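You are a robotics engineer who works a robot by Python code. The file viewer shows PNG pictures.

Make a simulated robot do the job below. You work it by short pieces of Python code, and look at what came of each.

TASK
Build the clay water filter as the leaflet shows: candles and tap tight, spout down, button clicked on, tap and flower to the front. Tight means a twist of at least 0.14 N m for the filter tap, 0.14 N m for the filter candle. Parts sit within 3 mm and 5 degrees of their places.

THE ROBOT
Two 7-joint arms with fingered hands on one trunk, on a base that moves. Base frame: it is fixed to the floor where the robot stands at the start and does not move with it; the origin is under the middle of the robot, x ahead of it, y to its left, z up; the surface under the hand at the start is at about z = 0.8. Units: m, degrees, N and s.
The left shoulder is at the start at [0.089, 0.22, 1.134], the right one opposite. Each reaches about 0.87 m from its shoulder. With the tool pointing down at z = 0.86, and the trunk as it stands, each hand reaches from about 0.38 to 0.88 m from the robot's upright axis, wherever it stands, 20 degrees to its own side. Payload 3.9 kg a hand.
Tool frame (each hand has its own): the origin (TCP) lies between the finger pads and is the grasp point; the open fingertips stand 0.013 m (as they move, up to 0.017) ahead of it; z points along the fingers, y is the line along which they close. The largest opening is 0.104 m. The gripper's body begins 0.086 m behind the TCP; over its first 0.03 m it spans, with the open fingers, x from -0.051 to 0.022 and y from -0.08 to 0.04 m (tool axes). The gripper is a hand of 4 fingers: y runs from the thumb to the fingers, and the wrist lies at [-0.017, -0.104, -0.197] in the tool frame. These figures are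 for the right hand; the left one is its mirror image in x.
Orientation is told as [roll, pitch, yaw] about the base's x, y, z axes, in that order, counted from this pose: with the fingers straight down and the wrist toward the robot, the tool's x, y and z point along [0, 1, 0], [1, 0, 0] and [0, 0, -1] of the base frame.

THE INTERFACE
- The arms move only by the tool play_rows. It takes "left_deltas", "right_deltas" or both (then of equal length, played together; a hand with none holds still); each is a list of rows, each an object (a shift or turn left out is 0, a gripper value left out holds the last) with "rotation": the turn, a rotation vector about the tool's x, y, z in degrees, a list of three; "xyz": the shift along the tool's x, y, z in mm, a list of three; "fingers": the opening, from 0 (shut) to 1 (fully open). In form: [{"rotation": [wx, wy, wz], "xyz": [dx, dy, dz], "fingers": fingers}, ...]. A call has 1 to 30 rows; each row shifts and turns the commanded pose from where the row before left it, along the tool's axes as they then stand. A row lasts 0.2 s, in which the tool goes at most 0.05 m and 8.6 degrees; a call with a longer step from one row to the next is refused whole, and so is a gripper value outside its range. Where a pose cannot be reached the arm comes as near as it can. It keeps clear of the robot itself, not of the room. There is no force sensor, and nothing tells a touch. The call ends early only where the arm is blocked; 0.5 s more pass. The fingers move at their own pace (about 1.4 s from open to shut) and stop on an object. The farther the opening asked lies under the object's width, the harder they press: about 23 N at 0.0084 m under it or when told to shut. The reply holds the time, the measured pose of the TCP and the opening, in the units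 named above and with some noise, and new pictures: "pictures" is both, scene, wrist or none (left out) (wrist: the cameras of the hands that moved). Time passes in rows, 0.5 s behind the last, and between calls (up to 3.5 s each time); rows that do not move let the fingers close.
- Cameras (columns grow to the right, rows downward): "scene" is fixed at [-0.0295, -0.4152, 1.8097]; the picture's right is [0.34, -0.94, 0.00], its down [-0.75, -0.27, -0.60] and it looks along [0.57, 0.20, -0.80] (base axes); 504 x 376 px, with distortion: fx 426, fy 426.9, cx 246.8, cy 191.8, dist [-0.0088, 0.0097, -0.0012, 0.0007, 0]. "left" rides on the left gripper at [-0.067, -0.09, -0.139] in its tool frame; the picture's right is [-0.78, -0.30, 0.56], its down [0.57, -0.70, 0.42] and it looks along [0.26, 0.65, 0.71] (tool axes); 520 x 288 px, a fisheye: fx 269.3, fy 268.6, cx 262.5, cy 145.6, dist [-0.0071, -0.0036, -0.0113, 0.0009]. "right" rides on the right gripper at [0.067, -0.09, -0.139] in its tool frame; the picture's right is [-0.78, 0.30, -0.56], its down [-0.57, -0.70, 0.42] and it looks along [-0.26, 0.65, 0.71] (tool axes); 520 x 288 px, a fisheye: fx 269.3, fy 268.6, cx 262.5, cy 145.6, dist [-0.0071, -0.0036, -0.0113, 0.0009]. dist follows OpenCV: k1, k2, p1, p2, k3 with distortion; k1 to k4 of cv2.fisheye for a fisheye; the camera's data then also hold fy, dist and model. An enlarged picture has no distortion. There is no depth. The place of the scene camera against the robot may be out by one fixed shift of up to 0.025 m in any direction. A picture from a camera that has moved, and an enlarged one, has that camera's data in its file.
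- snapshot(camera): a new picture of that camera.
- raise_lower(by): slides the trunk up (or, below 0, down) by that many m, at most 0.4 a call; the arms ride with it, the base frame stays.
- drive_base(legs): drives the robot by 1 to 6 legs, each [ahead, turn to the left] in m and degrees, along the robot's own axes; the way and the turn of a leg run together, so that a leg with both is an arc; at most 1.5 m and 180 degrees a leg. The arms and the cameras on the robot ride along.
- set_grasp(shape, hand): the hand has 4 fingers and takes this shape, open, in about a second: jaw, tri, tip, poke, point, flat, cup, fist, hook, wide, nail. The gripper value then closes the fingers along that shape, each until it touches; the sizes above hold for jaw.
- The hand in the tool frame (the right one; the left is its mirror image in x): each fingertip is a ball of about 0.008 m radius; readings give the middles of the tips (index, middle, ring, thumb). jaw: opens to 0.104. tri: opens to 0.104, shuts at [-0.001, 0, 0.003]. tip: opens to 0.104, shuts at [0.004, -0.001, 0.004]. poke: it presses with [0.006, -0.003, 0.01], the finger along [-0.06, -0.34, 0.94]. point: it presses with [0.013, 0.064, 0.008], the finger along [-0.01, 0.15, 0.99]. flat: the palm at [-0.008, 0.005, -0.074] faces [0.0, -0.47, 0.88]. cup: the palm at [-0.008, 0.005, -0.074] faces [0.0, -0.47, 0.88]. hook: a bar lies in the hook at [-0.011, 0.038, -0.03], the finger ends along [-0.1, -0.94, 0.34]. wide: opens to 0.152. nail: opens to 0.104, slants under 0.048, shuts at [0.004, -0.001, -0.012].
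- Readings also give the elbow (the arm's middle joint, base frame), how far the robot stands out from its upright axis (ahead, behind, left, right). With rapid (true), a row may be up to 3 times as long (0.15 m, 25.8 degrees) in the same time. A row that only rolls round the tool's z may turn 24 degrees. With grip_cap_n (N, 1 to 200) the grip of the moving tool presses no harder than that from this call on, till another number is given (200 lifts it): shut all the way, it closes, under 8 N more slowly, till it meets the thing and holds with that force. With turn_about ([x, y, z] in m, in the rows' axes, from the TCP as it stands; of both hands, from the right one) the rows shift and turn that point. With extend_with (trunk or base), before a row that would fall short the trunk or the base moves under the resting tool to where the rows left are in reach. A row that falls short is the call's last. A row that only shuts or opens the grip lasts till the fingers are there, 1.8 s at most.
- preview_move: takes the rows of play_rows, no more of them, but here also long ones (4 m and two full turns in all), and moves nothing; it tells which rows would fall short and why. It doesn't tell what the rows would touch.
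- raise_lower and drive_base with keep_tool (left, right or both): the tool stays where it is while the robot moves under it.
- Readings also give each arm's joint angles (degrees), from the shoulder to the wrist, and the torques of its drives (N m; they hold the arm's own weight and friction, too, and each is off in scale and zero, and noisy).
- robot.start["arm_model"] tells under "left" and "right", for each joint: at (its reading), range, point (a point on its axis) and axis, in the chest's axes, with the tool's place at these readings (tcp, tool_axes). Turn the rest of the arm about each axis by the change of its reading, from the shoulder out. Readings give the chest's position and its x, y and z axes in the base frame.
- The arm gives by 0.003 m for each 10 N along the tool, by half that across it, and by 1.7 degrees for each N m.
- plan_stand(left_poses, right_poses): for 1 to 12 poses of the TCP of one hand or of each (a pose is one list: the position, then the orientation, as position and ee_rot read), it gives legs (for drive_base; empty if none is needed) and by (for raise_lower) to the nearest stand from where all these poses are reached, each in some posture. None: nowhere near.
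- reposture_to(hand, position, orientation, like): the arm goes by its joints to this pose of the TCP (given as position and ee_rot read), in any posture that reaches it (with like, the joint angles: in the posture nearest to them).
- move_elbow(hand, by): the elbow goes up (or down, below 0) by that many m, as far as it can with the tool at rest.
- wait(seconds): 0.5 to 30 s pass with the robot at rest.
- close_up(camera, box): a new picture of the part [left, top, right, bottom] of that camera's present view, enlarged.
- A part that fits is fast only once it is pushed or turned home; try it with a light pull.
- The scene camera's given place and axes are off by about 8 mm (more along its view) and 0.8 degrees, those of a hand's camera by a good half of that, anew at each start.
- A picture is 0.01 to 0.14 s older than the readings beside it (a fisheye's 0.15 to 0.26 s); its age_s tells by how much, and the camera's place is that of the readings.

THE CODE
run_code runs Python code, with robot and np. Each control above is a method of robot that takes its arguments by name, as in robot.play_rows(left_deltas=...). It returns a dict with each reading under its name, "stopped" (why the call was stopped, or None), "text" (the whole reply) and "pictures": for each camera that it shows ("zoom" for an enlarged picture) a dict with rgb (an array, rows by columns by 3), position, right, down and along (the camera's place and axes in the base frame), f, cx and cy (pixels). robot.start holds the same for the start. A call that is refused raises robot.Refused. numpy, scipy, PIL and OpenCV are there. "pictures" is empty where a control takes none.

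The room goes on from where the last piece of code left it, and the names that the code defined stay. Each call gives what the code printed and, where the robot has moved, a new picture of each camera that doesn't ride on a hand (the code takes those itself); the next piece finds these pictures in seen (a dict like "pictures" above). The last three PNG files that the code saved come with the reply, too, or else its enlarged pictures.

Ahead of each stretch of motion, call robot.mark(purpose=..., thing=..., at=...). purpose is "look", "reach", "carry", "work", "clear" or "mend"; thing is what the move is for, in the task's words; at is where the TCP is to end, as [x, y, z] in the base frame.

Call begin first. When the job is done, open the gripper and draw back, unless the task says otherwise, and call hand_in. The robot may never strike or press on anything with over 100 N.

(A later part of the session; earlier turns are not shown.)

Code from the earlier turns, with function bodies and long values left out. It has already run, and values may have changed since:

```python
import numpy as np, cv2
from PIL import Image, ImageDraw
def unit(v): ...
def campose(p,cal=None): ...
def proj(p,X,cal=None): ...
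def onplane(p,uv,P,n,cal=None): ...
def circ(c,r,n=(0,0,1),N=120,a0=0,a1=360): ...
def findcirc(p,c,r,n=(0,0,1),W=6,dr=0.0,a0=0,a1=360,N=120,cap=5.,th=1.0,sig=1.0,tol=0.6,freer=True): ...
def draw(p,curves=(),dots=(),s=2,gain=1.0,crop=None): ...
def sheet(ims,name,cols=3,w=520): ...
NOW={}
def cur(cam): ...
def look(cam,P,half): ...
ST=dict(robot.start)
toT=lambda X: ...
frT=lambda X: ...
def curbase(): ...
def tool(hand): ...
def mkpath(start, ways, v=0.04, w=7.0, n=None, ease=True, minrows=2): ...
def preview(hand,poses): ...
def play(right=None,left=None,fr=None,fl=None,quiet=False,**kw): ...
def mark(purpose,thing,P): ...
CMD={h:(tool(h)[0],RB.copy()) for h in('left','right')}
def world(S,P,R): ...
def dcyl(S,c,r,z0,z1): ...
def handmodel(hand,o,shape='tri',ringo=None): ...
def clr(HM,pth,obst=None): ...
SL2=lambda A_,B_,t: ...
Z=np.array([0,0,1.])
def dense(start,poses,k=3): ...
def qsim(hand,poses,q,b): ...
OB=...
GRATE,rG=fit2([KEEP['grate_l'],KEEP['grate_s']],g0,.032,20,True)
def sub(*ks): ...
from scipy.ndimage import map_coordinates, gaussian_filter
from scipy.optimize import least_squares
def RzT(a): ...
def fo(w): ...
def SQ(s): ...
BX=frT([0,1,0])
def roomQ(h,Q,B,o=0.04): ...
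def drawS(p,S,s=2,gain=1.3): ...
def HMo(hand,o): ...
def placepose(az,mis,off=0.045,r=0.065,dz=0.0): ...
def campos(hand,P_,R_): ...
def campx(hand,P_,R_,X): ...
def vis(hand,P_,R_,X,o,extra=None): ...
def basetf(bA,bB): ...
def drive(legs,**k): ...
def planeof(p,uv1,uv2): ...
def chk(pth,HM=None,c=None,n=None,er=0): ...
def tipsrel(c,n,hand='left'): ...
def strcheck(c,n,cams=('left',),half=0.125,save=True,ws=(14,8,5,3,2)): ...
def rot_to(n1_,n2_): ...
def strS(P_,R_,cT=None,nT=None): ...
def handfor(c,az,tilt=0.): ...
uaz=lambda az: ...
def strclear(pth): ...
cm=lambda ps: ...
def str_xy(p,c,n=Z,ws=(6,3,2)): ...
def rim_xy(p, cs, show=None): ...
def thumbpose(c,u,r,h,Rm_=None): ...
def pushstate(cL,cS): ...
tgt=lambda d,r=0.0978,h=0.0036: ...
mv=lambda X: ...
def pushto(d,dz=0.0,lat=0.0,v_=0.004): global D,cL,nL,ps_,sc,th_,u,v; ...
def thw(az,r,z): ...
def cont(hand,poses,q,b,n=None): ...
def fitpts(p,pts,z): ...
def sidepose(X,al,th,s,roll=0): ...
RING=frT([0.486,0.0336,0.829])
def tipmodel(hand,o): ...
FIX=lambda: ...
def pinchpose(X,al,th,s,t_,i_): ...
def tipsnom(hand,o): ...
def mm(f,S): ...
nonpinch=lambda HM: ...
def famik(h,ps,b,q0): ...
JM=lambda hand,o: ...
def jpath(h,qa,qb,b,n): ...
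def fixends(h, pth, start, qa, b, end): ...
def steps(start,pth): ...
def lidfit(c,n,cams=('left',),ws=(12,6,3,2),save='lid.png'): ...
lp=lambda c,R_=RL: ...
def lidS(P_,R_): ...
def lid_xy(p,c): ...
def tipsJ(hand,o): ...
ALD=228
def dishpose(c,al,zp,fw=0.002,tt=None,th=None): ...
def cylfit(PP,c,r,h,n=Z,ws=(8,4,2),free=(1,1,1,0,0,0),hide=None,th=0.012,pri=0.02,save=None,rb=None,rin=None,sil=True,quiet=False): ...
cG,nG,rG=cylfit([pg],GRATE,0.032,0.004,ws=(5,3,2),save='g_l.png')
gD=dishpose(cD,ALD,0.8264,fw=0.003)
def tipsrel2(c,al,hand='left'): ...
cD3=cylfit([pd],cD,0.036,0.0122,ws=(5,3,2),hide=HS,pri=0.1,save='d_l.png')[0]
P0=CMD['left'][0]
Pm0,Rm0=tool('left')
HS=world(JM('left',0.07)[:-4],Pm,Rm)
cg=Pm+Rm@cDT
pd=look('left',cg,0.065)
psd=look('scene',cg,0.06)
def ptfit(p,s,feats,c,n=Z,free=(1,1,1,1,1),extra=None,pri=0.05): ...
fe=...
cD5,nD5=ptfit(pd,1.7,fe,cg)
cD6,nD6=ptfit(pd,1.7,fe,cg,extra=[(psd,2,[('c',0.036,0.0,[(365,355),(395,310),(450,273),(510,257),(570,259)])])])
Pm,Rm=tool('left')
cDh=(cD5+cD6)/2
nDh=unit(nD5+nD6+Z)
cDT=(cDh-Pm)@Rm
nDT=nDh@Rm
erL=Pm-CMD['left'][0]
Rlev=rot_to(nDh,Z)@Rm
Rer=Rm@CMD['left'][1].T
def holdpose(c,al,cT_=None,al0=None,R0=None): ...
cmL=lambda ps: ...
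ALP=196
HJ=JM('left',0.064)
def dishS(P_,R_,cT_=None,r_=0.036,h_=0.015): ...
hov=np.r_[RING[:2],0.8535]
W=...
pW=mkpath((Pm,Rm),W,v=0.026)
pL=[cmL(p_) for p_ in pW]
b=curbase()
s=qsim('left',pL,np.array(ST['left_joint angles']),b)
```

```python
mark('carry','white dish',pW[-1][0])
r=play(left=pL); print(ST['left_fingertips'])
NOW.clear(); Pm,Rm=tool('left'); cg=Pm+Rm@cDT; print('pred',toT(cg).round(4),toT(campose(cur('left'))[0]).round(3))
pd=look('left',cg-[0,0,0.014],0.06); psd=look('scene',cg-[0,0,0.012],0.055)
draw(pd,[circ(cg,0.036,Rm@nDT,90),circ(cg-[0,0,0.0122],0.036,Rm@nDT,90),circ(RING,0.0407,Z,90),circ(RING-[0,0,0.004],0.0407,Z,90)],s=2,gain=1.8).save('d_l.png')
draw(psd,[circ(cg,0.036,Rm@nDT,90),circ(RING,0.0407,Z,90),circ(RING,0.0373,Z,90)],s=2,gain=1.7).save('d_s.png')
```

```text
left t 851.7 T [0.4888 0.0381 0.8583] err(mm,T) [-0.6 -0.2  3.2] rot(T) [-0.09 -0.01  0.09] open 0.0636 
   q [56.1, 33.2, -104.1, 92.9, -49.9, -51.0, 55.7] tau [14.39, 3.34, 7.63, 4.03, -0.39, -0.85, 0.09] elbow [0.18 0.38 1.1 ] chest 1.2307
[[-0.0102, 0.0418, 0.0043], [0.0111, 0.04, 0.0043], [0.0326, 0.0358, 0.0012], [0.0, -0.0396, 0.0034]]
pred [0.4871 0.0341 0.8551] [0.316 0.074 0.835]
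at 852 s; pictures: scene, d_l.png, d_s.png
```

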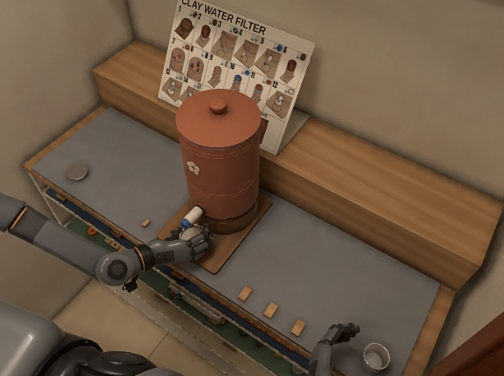

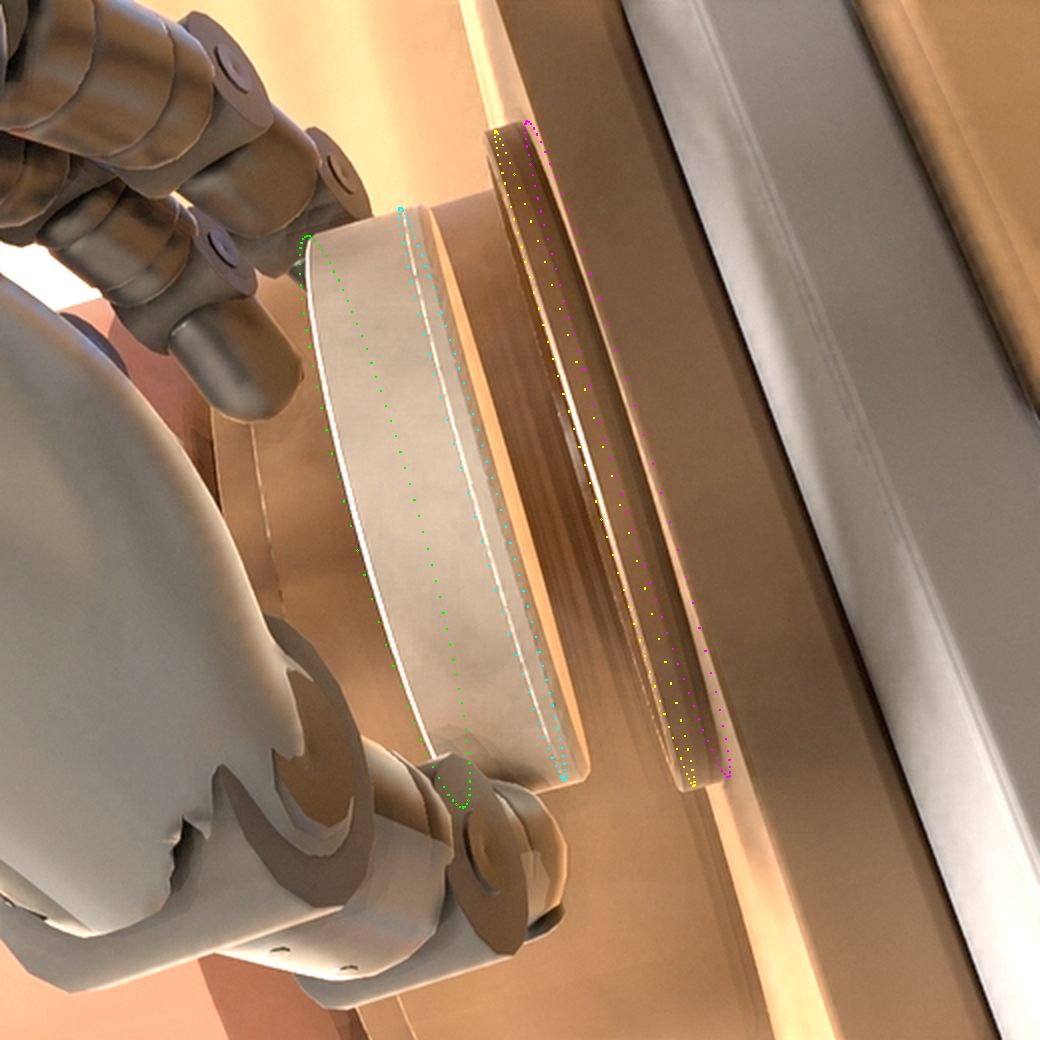

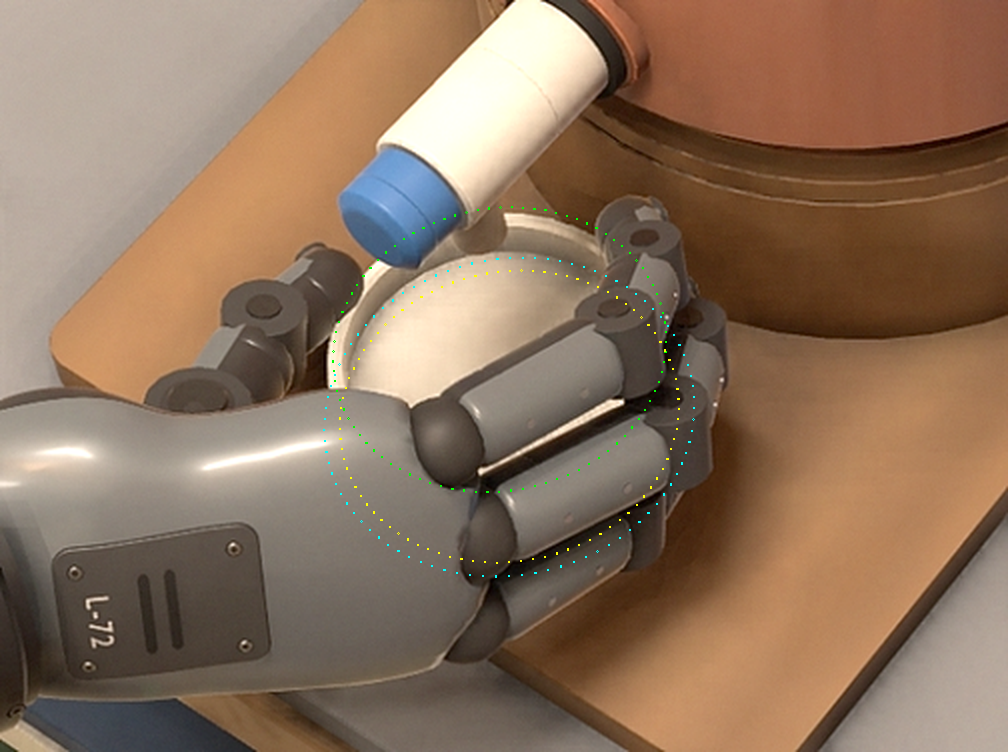

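```python
def silfit(p,c,r,h0,h1,ws=(4,2.5,2),show=None):
    """centre (xy) of an upright cylinder from its two side lines between depths h0..h1 below c"""
    o=campose(p)[0]; x=c.copy(); Q=[]
    for w in ws:
        v=(o-x)*[1,1,0]; L=np.linalg.norm(v); v/=L; wv=np.cross(Z,v); ca=r/L; sa=np.sqrt(1-ca*ca); ang=[]; Q=[]
        for sg,(a_,b_) in zip((1,-1),(h0,h1)):
            X=x+r*(v*ca+wv*sa*sg)-np.linspace(a_,b_,12)[:,None]*Z; uv=proj(p,X); d=unit(uv[-1]-uv[0]); cn=np.tile([-d[1],d[0]],(12,1))
            s=np.arange(-w,w+.01,0.1); q=uv[None]+s[:,None,None]*cn[None]; A_=np.asarray(p['rgb'],float)
            g=sum((map_coordinates(A_[...,k],[(q+.6*cn)[...,1],(q+.6*cn)[...,0]],order=1)-map_coordinates(A_[...,k],[(q-.6*cn)[...,1],(q-.6*cn)[...,0]],order=1)).mean(1)**2 for k in range(3))
            qq=uv+s[g.argmax()]*cn; Q.append(qq); D=np.array([onplane(p,a,x,unit(x-o))-o for a in qq]); ang.append(np.arctan2(D@-wv,D@-v).mean())
        mid=(ang[0]+ang[1])/2; half=abs(ang[0]-ang[1])/2; L2=r/np.sin(half); x=np.r_[(o+L2*(-v*np.cos(mid)-wv*np.sin(mid)))[:2],c[2]]
    return x,Q
xd,Qd=silfit(pd,cg,0.036,(0.010,0.013),(0.010,0.013)); xr,Qr=silfit(pd,RING,0.0407,(0.0008,0.003),(0.0008,0.003))
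print('dish',toT(xd).round(4),'ring',toT(xr).round(4),'diff mm',(toT(xd-xr)*1e3).round(1))
draw(pd,[],Qd+Qr,s=2,gain=1.8).save('d_l.png')
zc_=ptfit(pd,2,[('c',0.036,0.0122,[(415,260),(440,385),(470,495),(505,600),(545,730)]),('c',0.036,0.0,[(308,280),(328,400),(360,540),(425,735)])],xd,free=(0,0,1,0,0))[0]
zr_=ptfit(pd,2,[('c',0.0407,0.004,[(556,200),(600,335),(648,490),(690,640)])],xr,free=(0,0,1,0,0))[0]
cs_=ptfit(psd,2,[('c',0.036,0.0,[(328,368),(332,335),(520,212),(560,218),(595,233)])],np.r_[xd[:2],zc_[2]-zr_[2]+0.829],free=(1,1,0,0,0))[0]
print('scene diff mm',(toT(cs_-RING)*1e3).round(1))
```

```text
dish [0.4863 0.0347 0.8551] ring [0.4848 0.0338 0.829 ] diff mm [ 1.5  0.9 26.1]
fit [0.4863 0.0347 0.8545] n [0. 0. 1.] res [1.3, 1.7, 2.1, 0.3, 1.4, 1.4, 1.6, 0.2, 0.4]
fit [0.4848 0.0338 0.8302] n [0. 0. 1.] res [1.1, 0.0, 0.2, 0.5]
fit [0.4866 0.0353 0.8533] n [0. 0. 1.] res [0.3, 0.1, 0.4, 0.2, 0.3]
scene diff mm [ 0.6  1.7 24.3]
at 852 s; pictures: d_l.png
```

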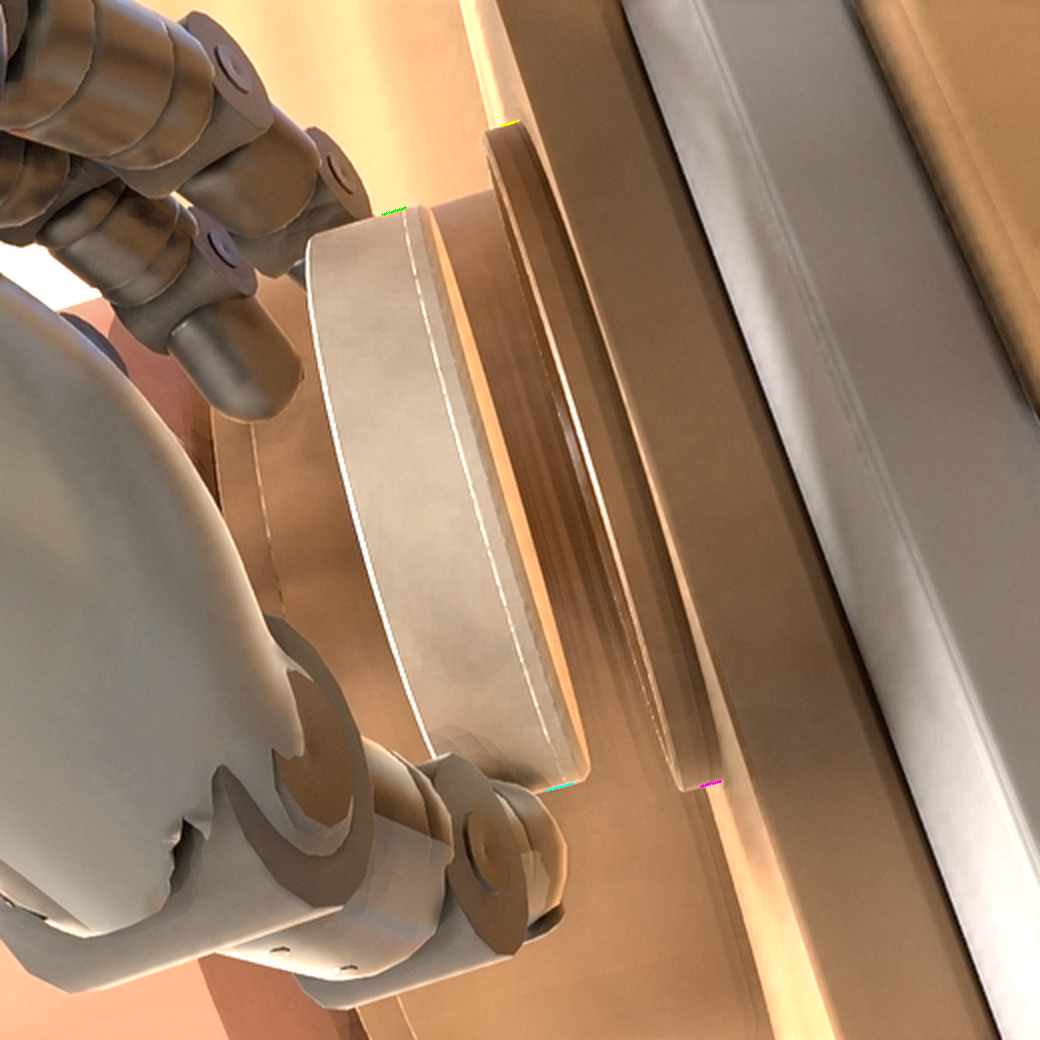

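```python
P0=CMD['left'][0]; Rc_=CMD['left'][1]; lat=frT([-0.0007,-0.0012,0])
pL=mkpath(CMD['left'],[(P0+lat+[0,0,-0.006],Rc_),(P0+lat+[0,0,-0.0122],Rc_)],v=0.004)
mark('carry','white dish',pL[-1][0])
Pa=tool('left')[0]
r=play(left=pL); print(ST['left_fingertips']); print('moved',(toT(tool('left')[0]-Pa)*1e3).round(1))
NOW.clear(); Pm,Rm=tool('left'); cg=Pm+Rm@cDT
pd=look('left',cg-[0,0,0.008],0.06); psd=look('scene',cg-[0,0,0.006],0.055)
draw(pd,[circ(cg,0.036,Rm@nDT,90)],s=2,gain=1.8).save('d_l.png')
draw(psd,[circ(np.r_[RING[:2],0.84],0.036,Z,90)],s=2,gain=1.7).save('d_s.png')
xd,Qd=silfit(pd,cg,0.036,(0.005,0.008),(0.007,0.009)); xr,Qr=silfit(pd,xr,0.0407,(0.0008,0.003),(0.0008,0.003)); print('diff mm',(toT(xd-xr)*1e3).round(1))
```

```text
left t 853.4 T [0.4867 0.0366 0.8454] err(mm,T) [-2.  -0.5  2.6] rot(T) [-0.11 -0.07 -0.  ] open 0.0636 
   q [54.9, 32.0, -104.3, 90.5, -51.5, -50.8, 57.0] tau [15.48, 2.87, 7.69, 3.74, -0.39, -0.73, 0.11] elbow [0.18 0.37 1.09] chest 1.2307
[[-0.0102, 0.0418, 0.0043], [0.0111, 0.04, 0.0043], [0.0326, 0.0358, 0.0012], [0.0, -0.0396, 0.0034]]
moved [ -2.1  -1.5 -12.8]
diff mm [ 2.5 -1.5 13.3]
at 853 s; pictures: scene, d_l.png, d_s.png
```

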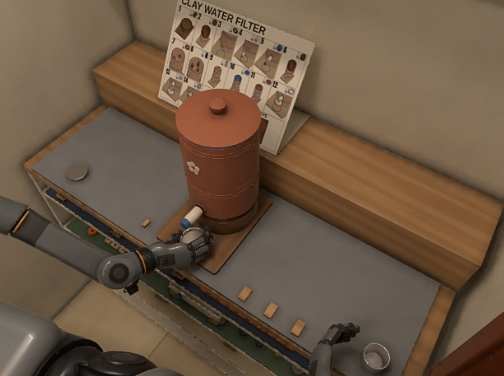

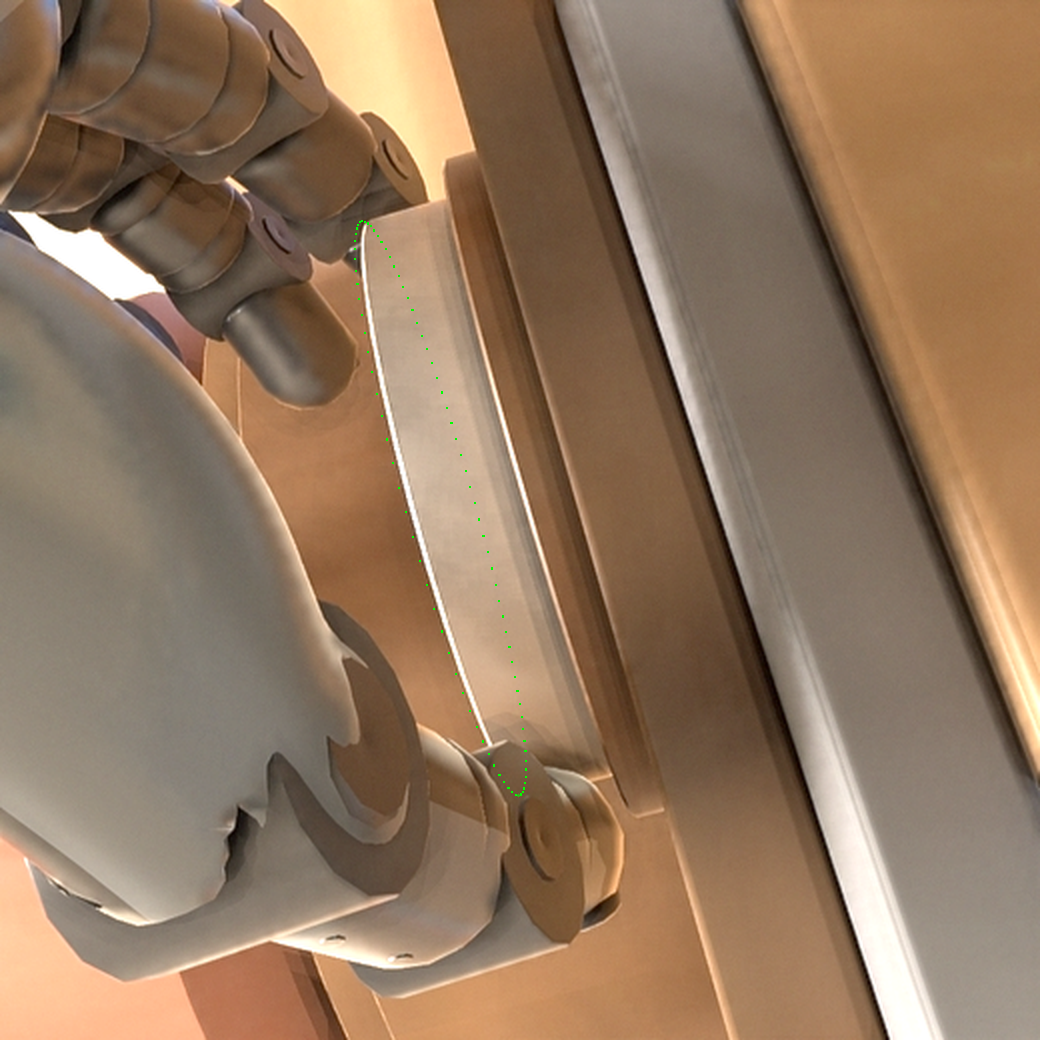

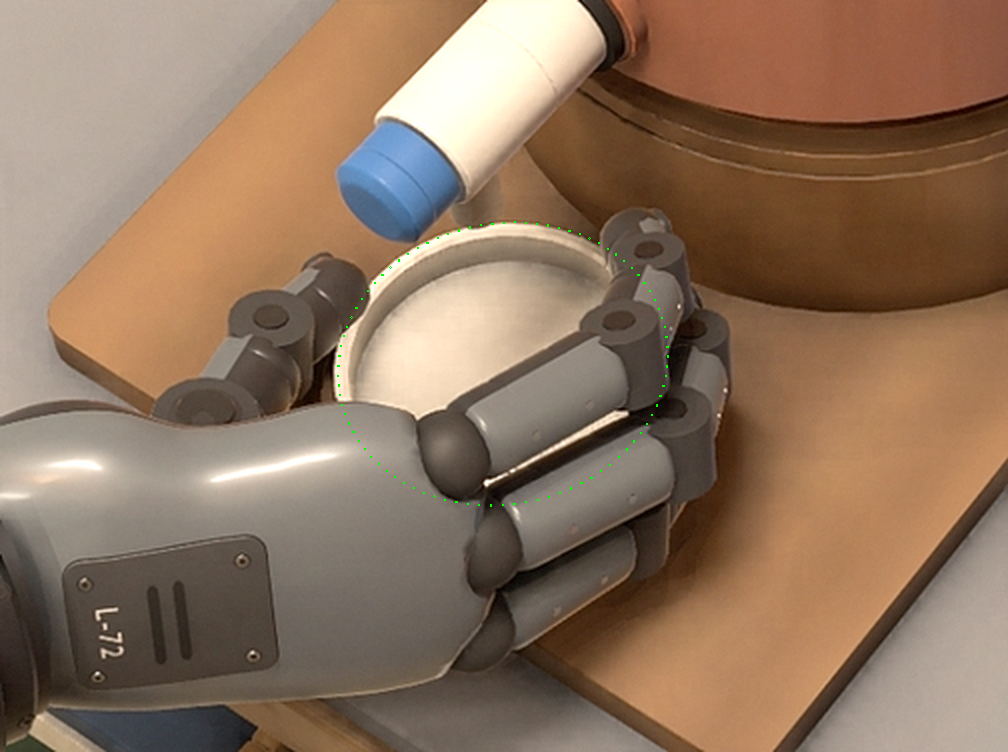

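```python
mark('clear','white dish',tool('left')[0])
r=play(left=[CMD['left']]*2,fl=fo(0.062),grip_cap_n=2,settle=1,quiet=True); print(ST['left_fingertips'],ST['left_opening'])
r=play(left=[CMD['left']]*2,fl=fo(0.088),settle=1,quiet=True); print(ST['left_fingertips'],ST['left_opening'])
NOW.clear()
pd=look('left',cg-[0,0,0.008],0.06); psd=look('scene',cg-[0,0,0.006],0.055)
draw(pd,[],s=2,gain=1.8).save('d_l.png')
draw(psd,[circ(np.r_[RING[:2],0.84],0.036,Z,90)],s=2,gain=1.7).save('d_s.png')
```

```text
[[-0.0102, 0.0418, 0.0043], [0.0111, 0.04, 0.0043], [0.0326, 0.0358, 0.0012], [0.0, -0.0396, 0.0034]] 0.0637
[[-0.012, 0.052, 0.004], [0.0112, 0.052, 0.0038], [0.0336, 0.0518, 0.0007], [-0.0003, -0.0526, 0.0027]] 0.0874
at 856 s; pictures: scene, d_l.png, d_s.png
```

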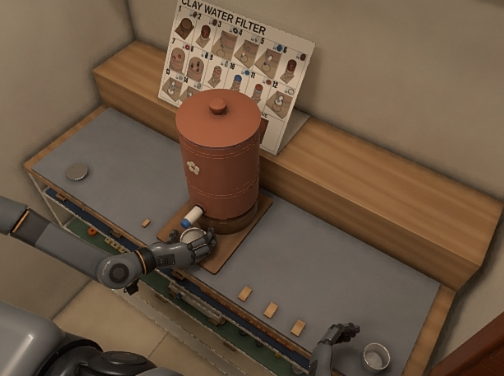

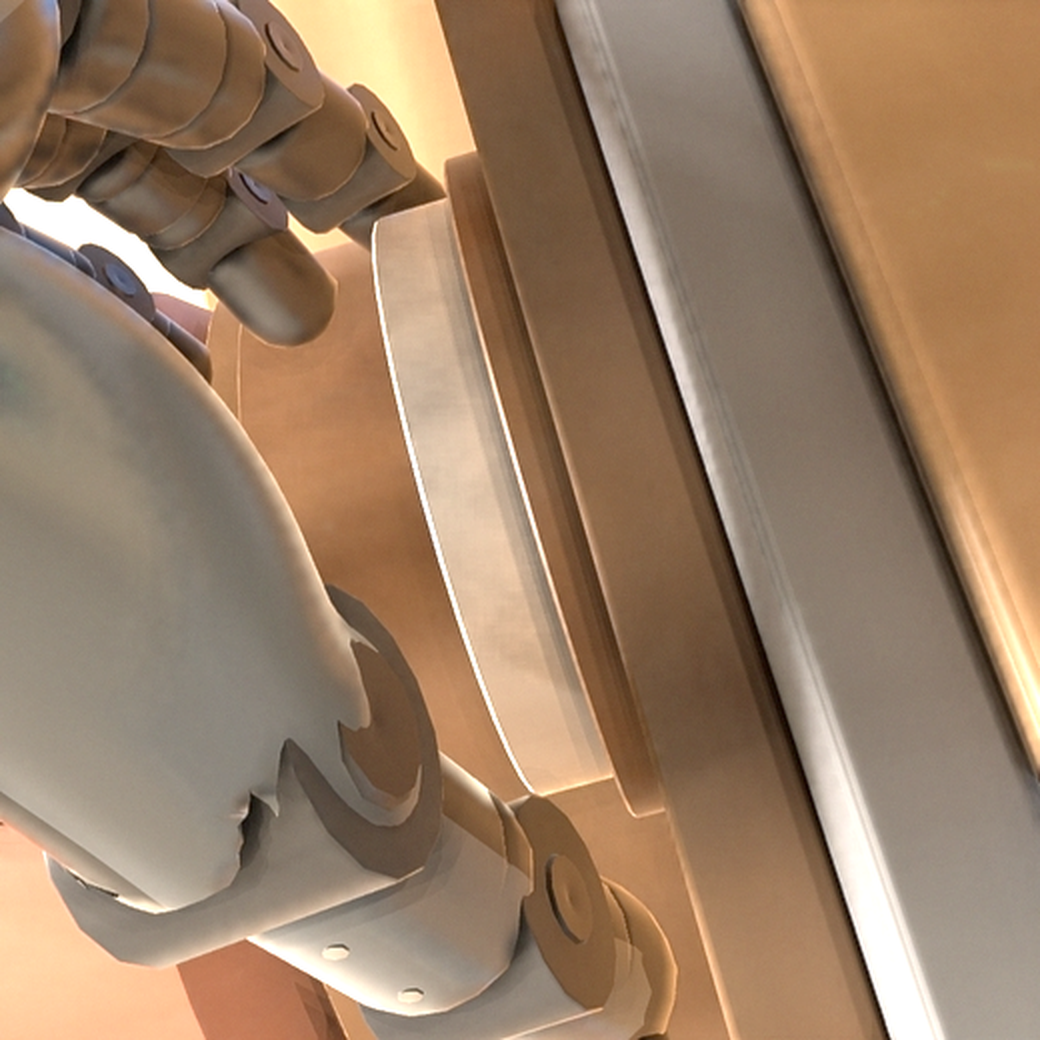

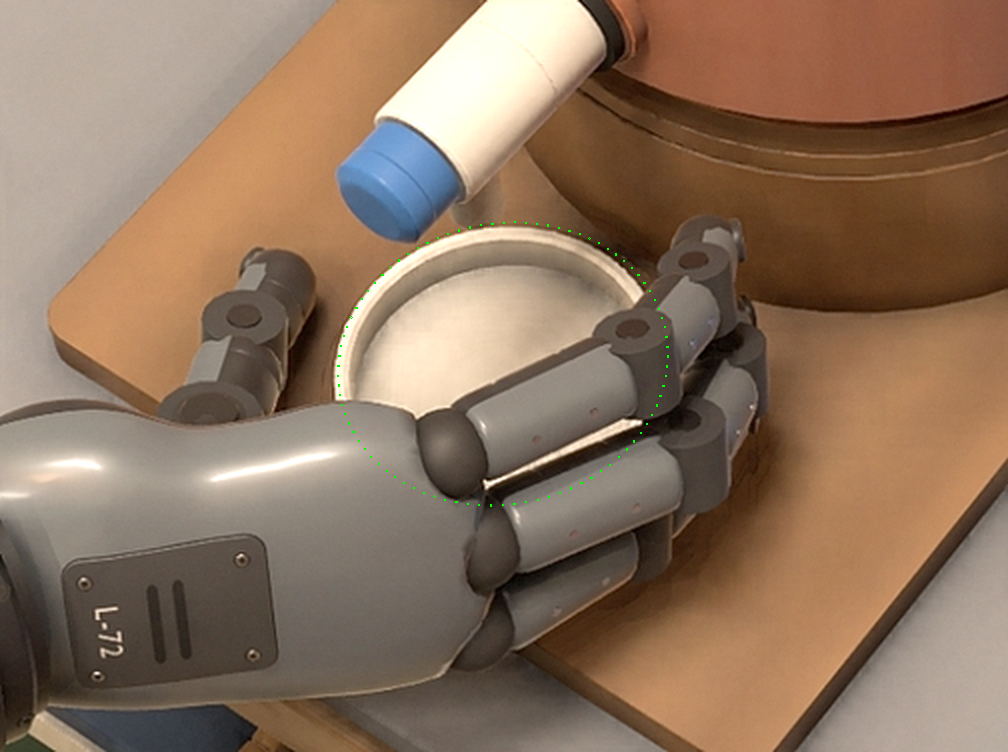

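```python
ALG=232; tG=tipsJ('left',0.059)
cG=np.r_[((cG+GRATE)/2)[:2],0.8257]
gG=dishpose(cG,ALG,0.8238,fw=0.002,tt=tG,th=18)
preG=(gG[0]+uaz(ALG)*0.025+[0,0,0.045],gG[1])
Pm,Rm=tool('left'); erL=frT([-0.002,-0.0008,0.0018]); L0=CMD['left']
OB['dish']=lambda S:dcyl(S,RING,.036,.8,.84)
pL=mkpath(L0,[(L0[0]+uaz(ALP)*0.035+[0,0,0.010],L0[1]),(L0[0]+uaz(ALP-8)*0.078+[0,0,0.018],L0[1]),(frT([0.42,0.20,0.875]),SL2(L0[1],gG[1],0.45)),(preG[0]-erL,preG[1])],v=0.03)
HO=JM('left',0.086)
print(len(pL),clr(HO,[(P_+erL,R_) for P_,R_ in dense(L0,pL)],sub('pots','tap','spout','plate','table','ring','dish','grate')))
b=curbase(); s=qsim('left',pL,np.array(ST['left_joint angles']),b); print(SQ(s),roomQ('left',s['Q'],[b]*len(s['Q']),0.086))
print(preview('left',pL)['text'][:60])
```

```text
20 {'pots': (12.7, 0), 'tap': (19.2, 17), 'spout': (20.7, 0), 'plate': (4.9, 0), 'table': (14.4, 0), 'ring': (6.4, 0), 'dish': (1.8, 0)}
e0.000 m33 q6 51 dq6 env0.039 torso0.089 [41, 72, -91, 94, -55, -51, 74] {'bench': 0, 'pot': 16}
preview: every row is in reach
left 
every row is in reach
left fingertips at the last pose, as n
at 856 s; pictures: scene
```

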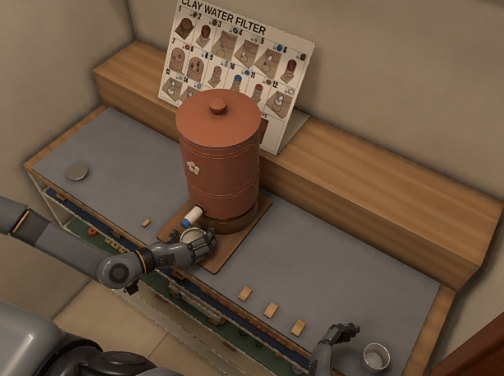

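```python
mark('reach','grate',preG[0])
r=play(left=pL,fl=fo(0.086) if False else fo(0.088))
NOW.clear()
psd=look('scene',np.r_[RING[:2],0.835],0.05)
DS=np.r_[RING[:2],0.8395]
o=findcirc(psd,DS,0.036,W=3,th=.5,freer=False); print('dish outer',toT(o['c']).round(4),o['k'])
o2=findcirc(psd,DS,0.0333,W=3,th=.5,freer=True); print('dish inner',toT(o2['c']).round(4),round(o2['r'],4),o2['k'])
draw(psd,[circ(o['c'],0.036,Z,90),circ(o2['c'],o2['r'],Z,90),circ(RING,0.0407,Z,90)],s=2,gain=1.6).save('d_s.png')
pg=look('left',cG,0.05); cG2,nG,rG=cylfit([pg],cG,0.0322,0.004,ws=(5,3,2),save='g_l.png',pri=0.1)
xg,Qg=silfit(pg,cG2,0.0322,(0.001,0.003),(0.001,0.003)); print(toT(xg).round(4),toT(cG).round(4))
```

```text
left t 860.5 T [0.4627 0.4559 0.8737] err(mm,T) [-1.3 -0.9  0.7] rot(T) [0.02 0.04 0.07] open 0.0874 
   q [49.7, 72.4, -101.5, 94.8, -52.8, -54.8, 77.5] tau [14.09, 9.02, 6.53, 1.39, 0.05, -1.17, 0.04] elbow [0.06 0.5  1.18] chest 1.2313
dish outer [0.4849 0.0341 0.8395] 118
dish inner [0.4845 0.0337 0.8395] 0.033 109
cyl [0.4799 0.4749 0.8249] r 0.0322 n [0. 0. 1.] [151, 67, 0, 14] 0.37
[0.4786 0.4739 0.8249] [0.4773 0.4752 0.8257]
at 861 s; pictures: scene, d_s.png, g_l.png
```

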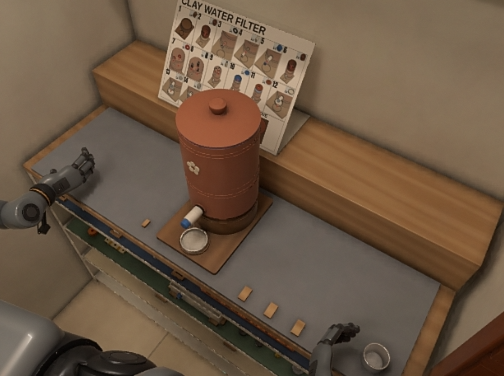

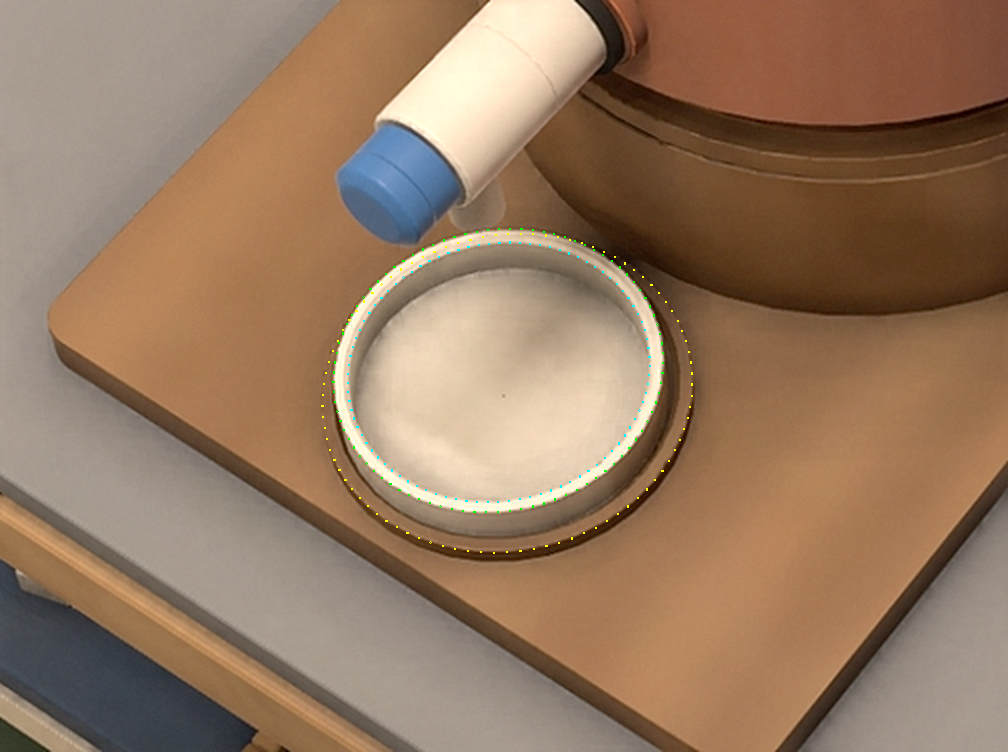

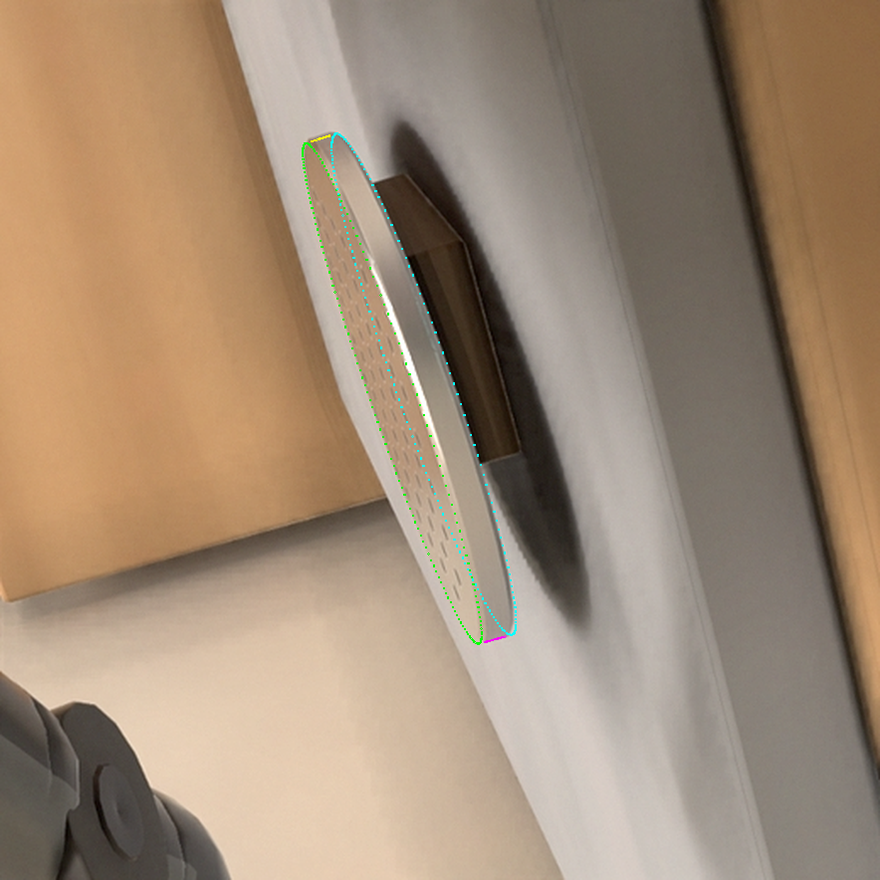

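```python
DISHC=np.r_[((o['c']+o2['c'])/2)[:2],0.8395]
cG=frT([0.4778,0.4740,0.8251])
tG=(np.array([0.0003,-0.0355,0.0032]),np.array([-0.0100,0.0382,0.0042]))
gG=dishpose(cG,ALG,0.8234,fw=0.002,tt=tG,th=18)
Pm,Rm=tool('left'); erL=frT([-0.0016,-0.0007,0.0012])
pL=mkpath(CMD['left'],[(gG[0]+uaz(ALG)*0.006+[0,0,0.016]-erL,gG[1]),(gG[0]-erL,gG[1])],v=0.011)
OB['grate']=lambda S:dcyl(S,cG,.032,.821,.8255)
print(clr(JM('left',0.08),[(P_+erL,R_) for P_,R_ in dense(CMD['left'],pL)],sub('grate','table')))
mark('reach','grate',gG[0])
r=play(left=pL,fl=fo(0.080))
NOW.clear(); Pm,Rm=tool('left'); print(tipsrel2(cG-[0,0,0.002],ALG))
pg=look('left',cG,0.06)
xg,Qg=silfit(pg,cG,0.032,(0.001,0.003),(0.001,0.003),ws=(6,3,2)); print(toT(xg).round(4))
im=drawS(pg,np.c_[Pm+np.array(ST['left_fingertips'])[[0,3]]@Rm.T,[0.007,0.007]],s=2,gain=1.7); d=ImageDraw.Draw(im)
for C in (circ(cG,0.032,Z,90),circ(cG-[0,0,0.004],0.032,Z,90)):
    for x,y in proj(pg,C)*2+.5: d.ellipse([x-1,y-1,x+1,y+1],fill='cyan')
im.save('g_l.png')
```

```text
{'grate': (2.7, 20), 'table': (-2.6, 20)}
left t 862.4 T [0.4749 0.4767 0.8288] err(mm,T) [-2.9  0.8  1. ] rot(T) [-0.03  0.19 -0.12] open 0.0813 
   q [48.3, 65.3, -103.1, 81.8, -56.6, -53.6, 85.2] tau [14.26, 8.99, 6.51, 0.91, 0.21, -1.06, 0.08] elbow [0.07 0.49 1.16] chest 1.2316
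[[  2.4 -44.8   1.4]
 [  8.6 -42.2  20.6]
 [ 12.  -37.9  43.4]
 [  1.8  52.2  -2.5]]
[0.4723 0.4712 0.8251]
at 862 s; pictures: scene, g_l.png
```

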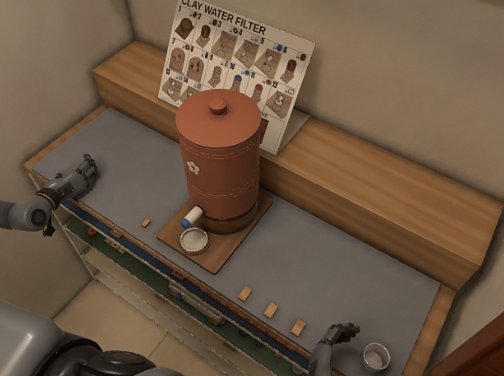

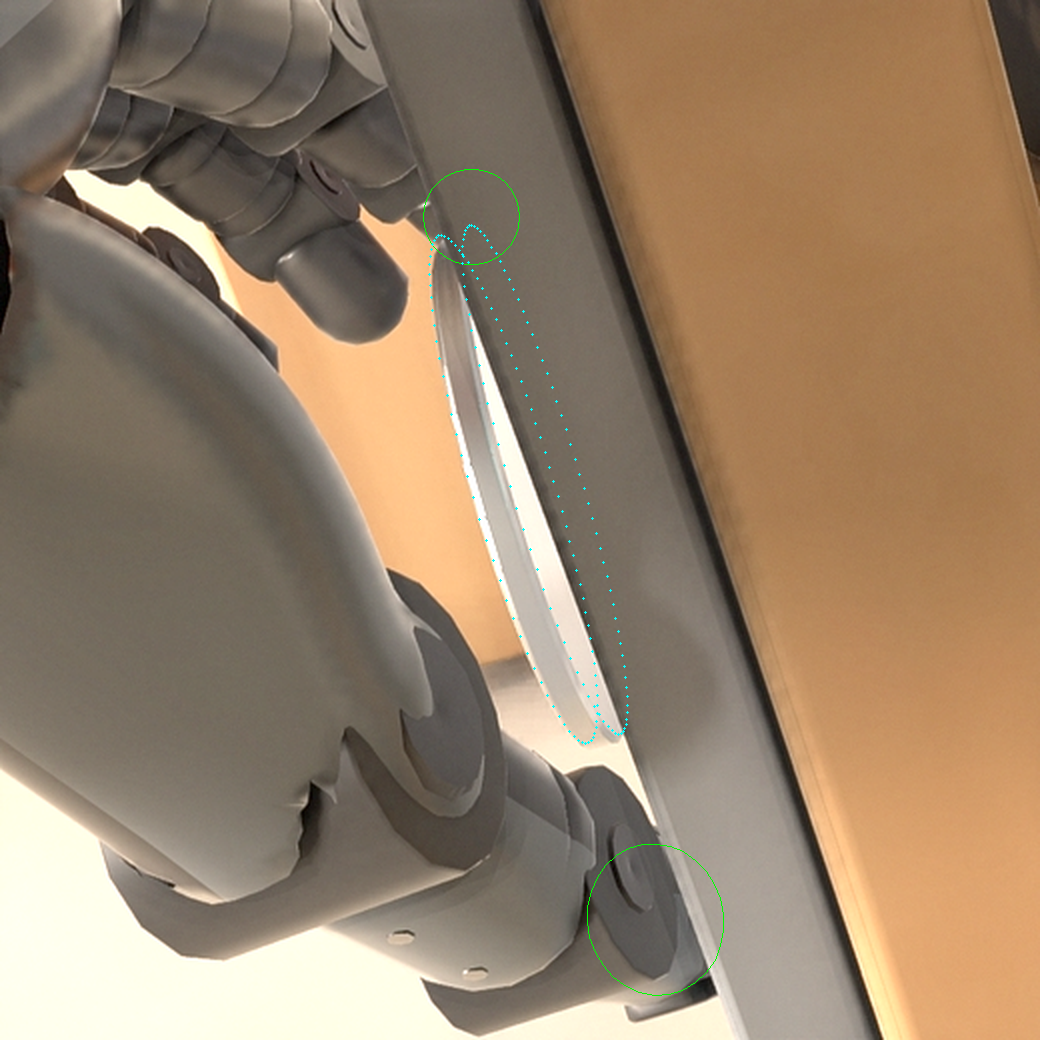

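```python
vG=np.cross(Z,-uaz(ALG)); P0=CMD['left'][0]; Rc_=CMD['left'][1]
mark('carry','grate',P0+[0,0,0.04])
r=play(left=[(P0-vG*0.0012,Rc_)]*5,fl=fo(0.0525),grip_cap_n=9,settle=2); print(ST['left_fingertips']); print(tipsrel2(cG-[0,0,0.002],ALG))
Pm0,Rm0=tool('left'); cGT=(cG-Pm0)@Rm0; tp=np.array(ST['left_fingertips']); wd=np.linalg.norm(tp[0]-tp[3]); print('tip distance',wd)
if 0.072<wd<0.080:
    P0=CMD['left'][0]
    pL=mkpath(CMD['left'],[(P0+frT([0,-0.002,0.014]),Rc_),(P0+frT([0,-0.02,0.036]),Rc_)],v=0.010)
    r=play(left=pL); print(ST['left_fingertips'])
NOW.clear(); Pm,Rm=tool('left'); cg=Pm+Rm@cGT
pg=look('left',cg,0.055); psg=look('scene',cg,0.06)
draw(pg,[circ(cg,0.032,Z,90),circ(cg-[0,0,0.004],0.032,Z,90)],s=2,gain=1.7).save('g_l.png'); draw(psg,[circ(cg,0.032,Z,90)],s=2,gain=1.6).save('g_s.png')
```

```text
left t 864.3 T [0.4767 0.4746 0.8303] err(mm,T) [-2.  -0.5  2.5] rot(T) [-0.04  0.29 -0.05] open 0.0538 
   q [48.3, 65.2, -103.0, 82.0, -56.5, -53.6, 85.0] tau [14.8, 9.63, 6.84, 0.33, 0.12, -1.16, 0.13] elbow [0.08 0.49 1.15] chest 1.2316
[[-0.0106, 0.0369, 0.0044], [0.0112, 0.0298, 0.0038], [0.0322, 0.0279, -0.0005], [0.0014, -0.0381, 0.0033]]
[[  1.8 -36.8   0.7]
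 [  7.8 -26.8  20.4]
 [ 10.2 -22.   41.3]
 [  2.2  39.2   2.4]]
tip distance 0.07596189834384079
left t 866.6 T [0.4762 0.4559 0.8649] err(mm,T) [-2.5  0.8  1.2] rot(T) [-0.01  0.21  0.05] open 0.0543 
   q [49.7, 69.4, -101.2, 91.1, -52.4, -54.1, 77.9] tau [14.58, 8.85, 7.01, 0.32, -0.03, -1.08, 0.06] elbow [0.06 0.49 1.17] chest 1.2316
[[-0.0108, 0.0355, 0.0041], [0.0104, 0.0315, 0.0043], [0.0322, 0.0279, -0.0005], [-0.0005, -0.0378, 0.0034]]
at 867 s; pictures: scene, g_l.png, g_s.png
```

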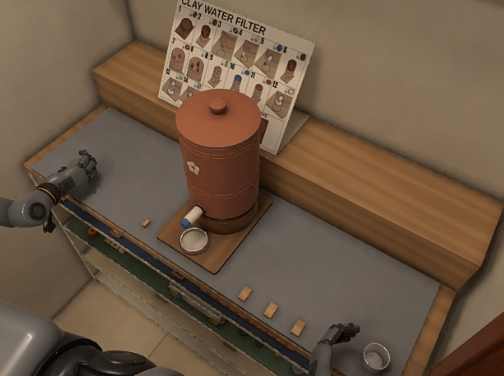

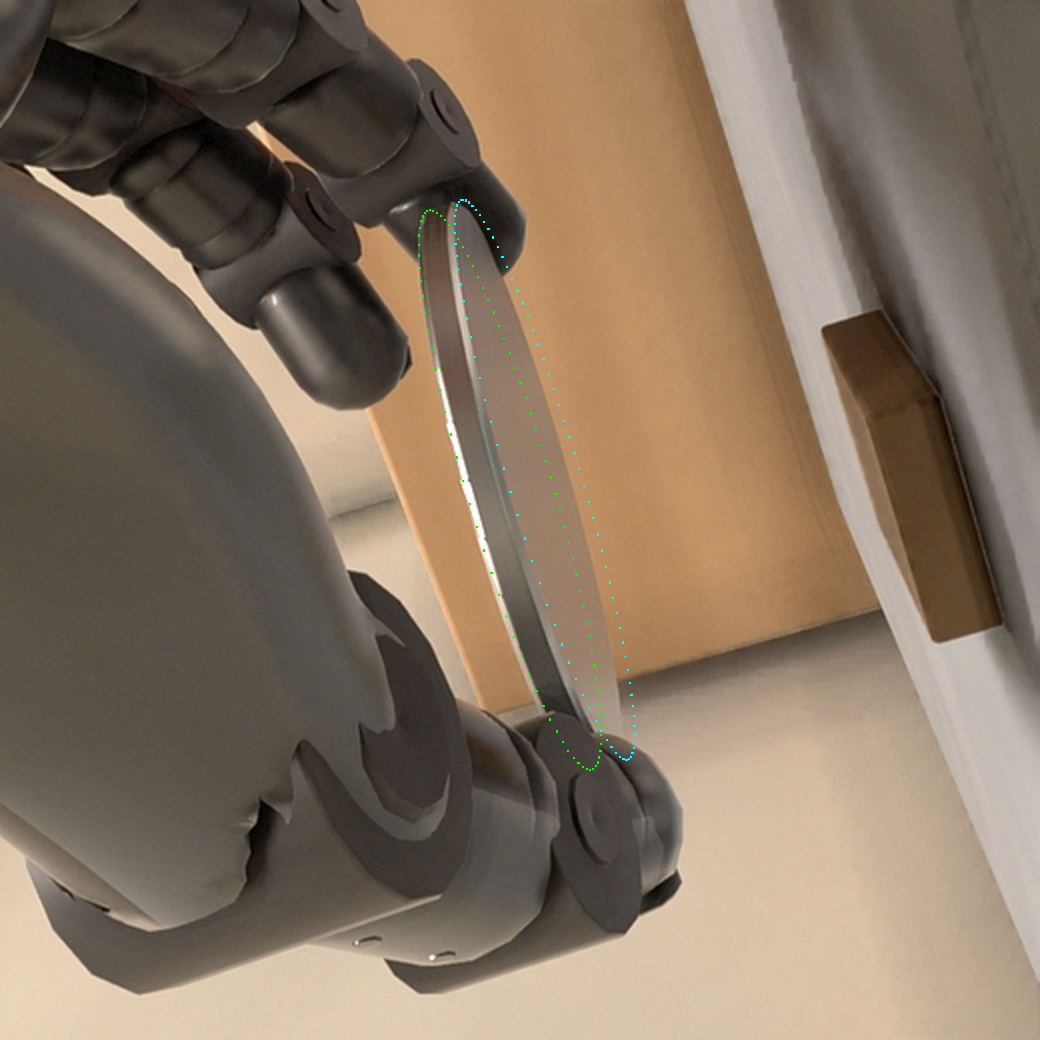

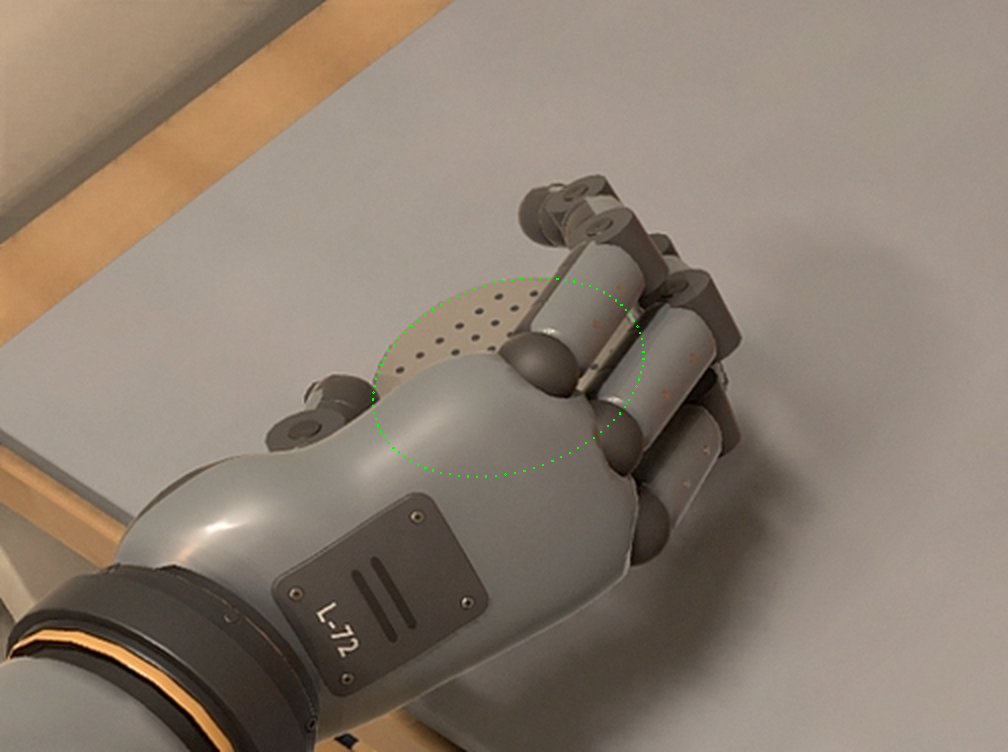

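```python
Pm,Rm=tool('left'); erL=frT([-0.0012,-0.0004,0.0026]); Rer=Rm@CMD['left'][1].T; RlevG=Rm.copy()
hg=lambda c,al:holdpose(c,al,cGT,ALG,RlevG)
HG=handmodel('left',0.05,'jaw',ringo=0.04)
hov=np.r_[DISHC[:2],0.8535]
W=[hg(frT([0.44,0.24,0.872]),217),hg(frT([0.415,0.065,0.860]),201),hg(hov+uaz(ALP)*0.05+[0,0,0.002],ALP),hg(hov,ALP)]
pW=mkpath((CMD['left'][0]+erL,Rm),W,v=0.028); pL=[cmL(p_) for p_ in pW]
cl_=clr(HG,dense((Pm,Rm),pW),sub('pots','tap','spout','plate','table','ring','dish')); print(len(pL),cl_)
print({k:mm(f,np.vstack([dishS(*p_,cGT,0.032,0.004) for p_ in dense((Pm,Rm),pW)])) for k,f in sub('pots','tap','spout','plate','table','dish').items()})
b=curbase(); s=qsim('left',pL,np.array(ST['left_joint angles']),b); print(SQ(s))
if min(v[0] for v in cl_.values())>3.5 and 'every row' in preview('left',pL)['text']:
    mark('carry','grate',pW[-1][0])
    r=play(left=pL); print(ST['left_fingertips'])
    NOW.clear(); Pm,Rm=tool('left'); cg=Pm+Rm@cGT; print('pred',toT(cg).round(4),toT(campose(cur('left'))[0]).round(3))
    pg=look('left',cg-[0,0,0.010],0.052); psg=look('scene',cg-[0,0,0.008],0.05)
    draw(pg,[circ(cg,0.032,Z,90),circ(cg-[0,0,0.004],0.032,Z,90),circ(DISHC,0.036,Z,90)],s=2,gain=1.6).save('g_l.png')
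    draw(psg,[circ(cg,0.032,Z,90),circ(DISHC,0.036,Z,90)],s=2,gain=1.7).save('g_s.png')
```

```text
20 {'pots': (14.8, 59), 'tap': (16.8, 59), 'spout': (7.5, 58), 'plate': (19.5, 59), 'table': (29.0, 59), 'ring': (15.5, 59), 'dish': (4.5, 59)}
{'pots': 12, 'tap': 60, 'spout': 45, 'plate': 25, 'table': 34, 'dish': 10}
e0.000 m36 q6 48 dq4 env0.044 torso0.093 [47, 32, -96, 90, -58, -48, 51]
preview: every row is in reach
left 
left t 871.1 T [0.4827 0.0347 0.8567] err(mm,T) [-2.6 -0.7  0.6] rot(T) [-0.01  0.06  0.08] open 0.0543 
   q [55.4, 32.1, -105.0, 91.8, -52.7, -53.8, 56.5] tau [14.35, 2.25, 6.76, 3.83, -0.4, -0.71, 0.08] elbow [0.18 0.37 1.09] chest 1.2303
[[-0.0108, 0.0355, 0.0041], [0.0104, 0.0315, 0.0043], [0.0322, 0.0279, -0.0005], [-0.0005, -0.0378, 0.0034]]
pred [0.4833 0.0335 0.8515] [0.311 0.07  0.825]
at 871 s; pictures: scene, g_l.png, g_s.png
```

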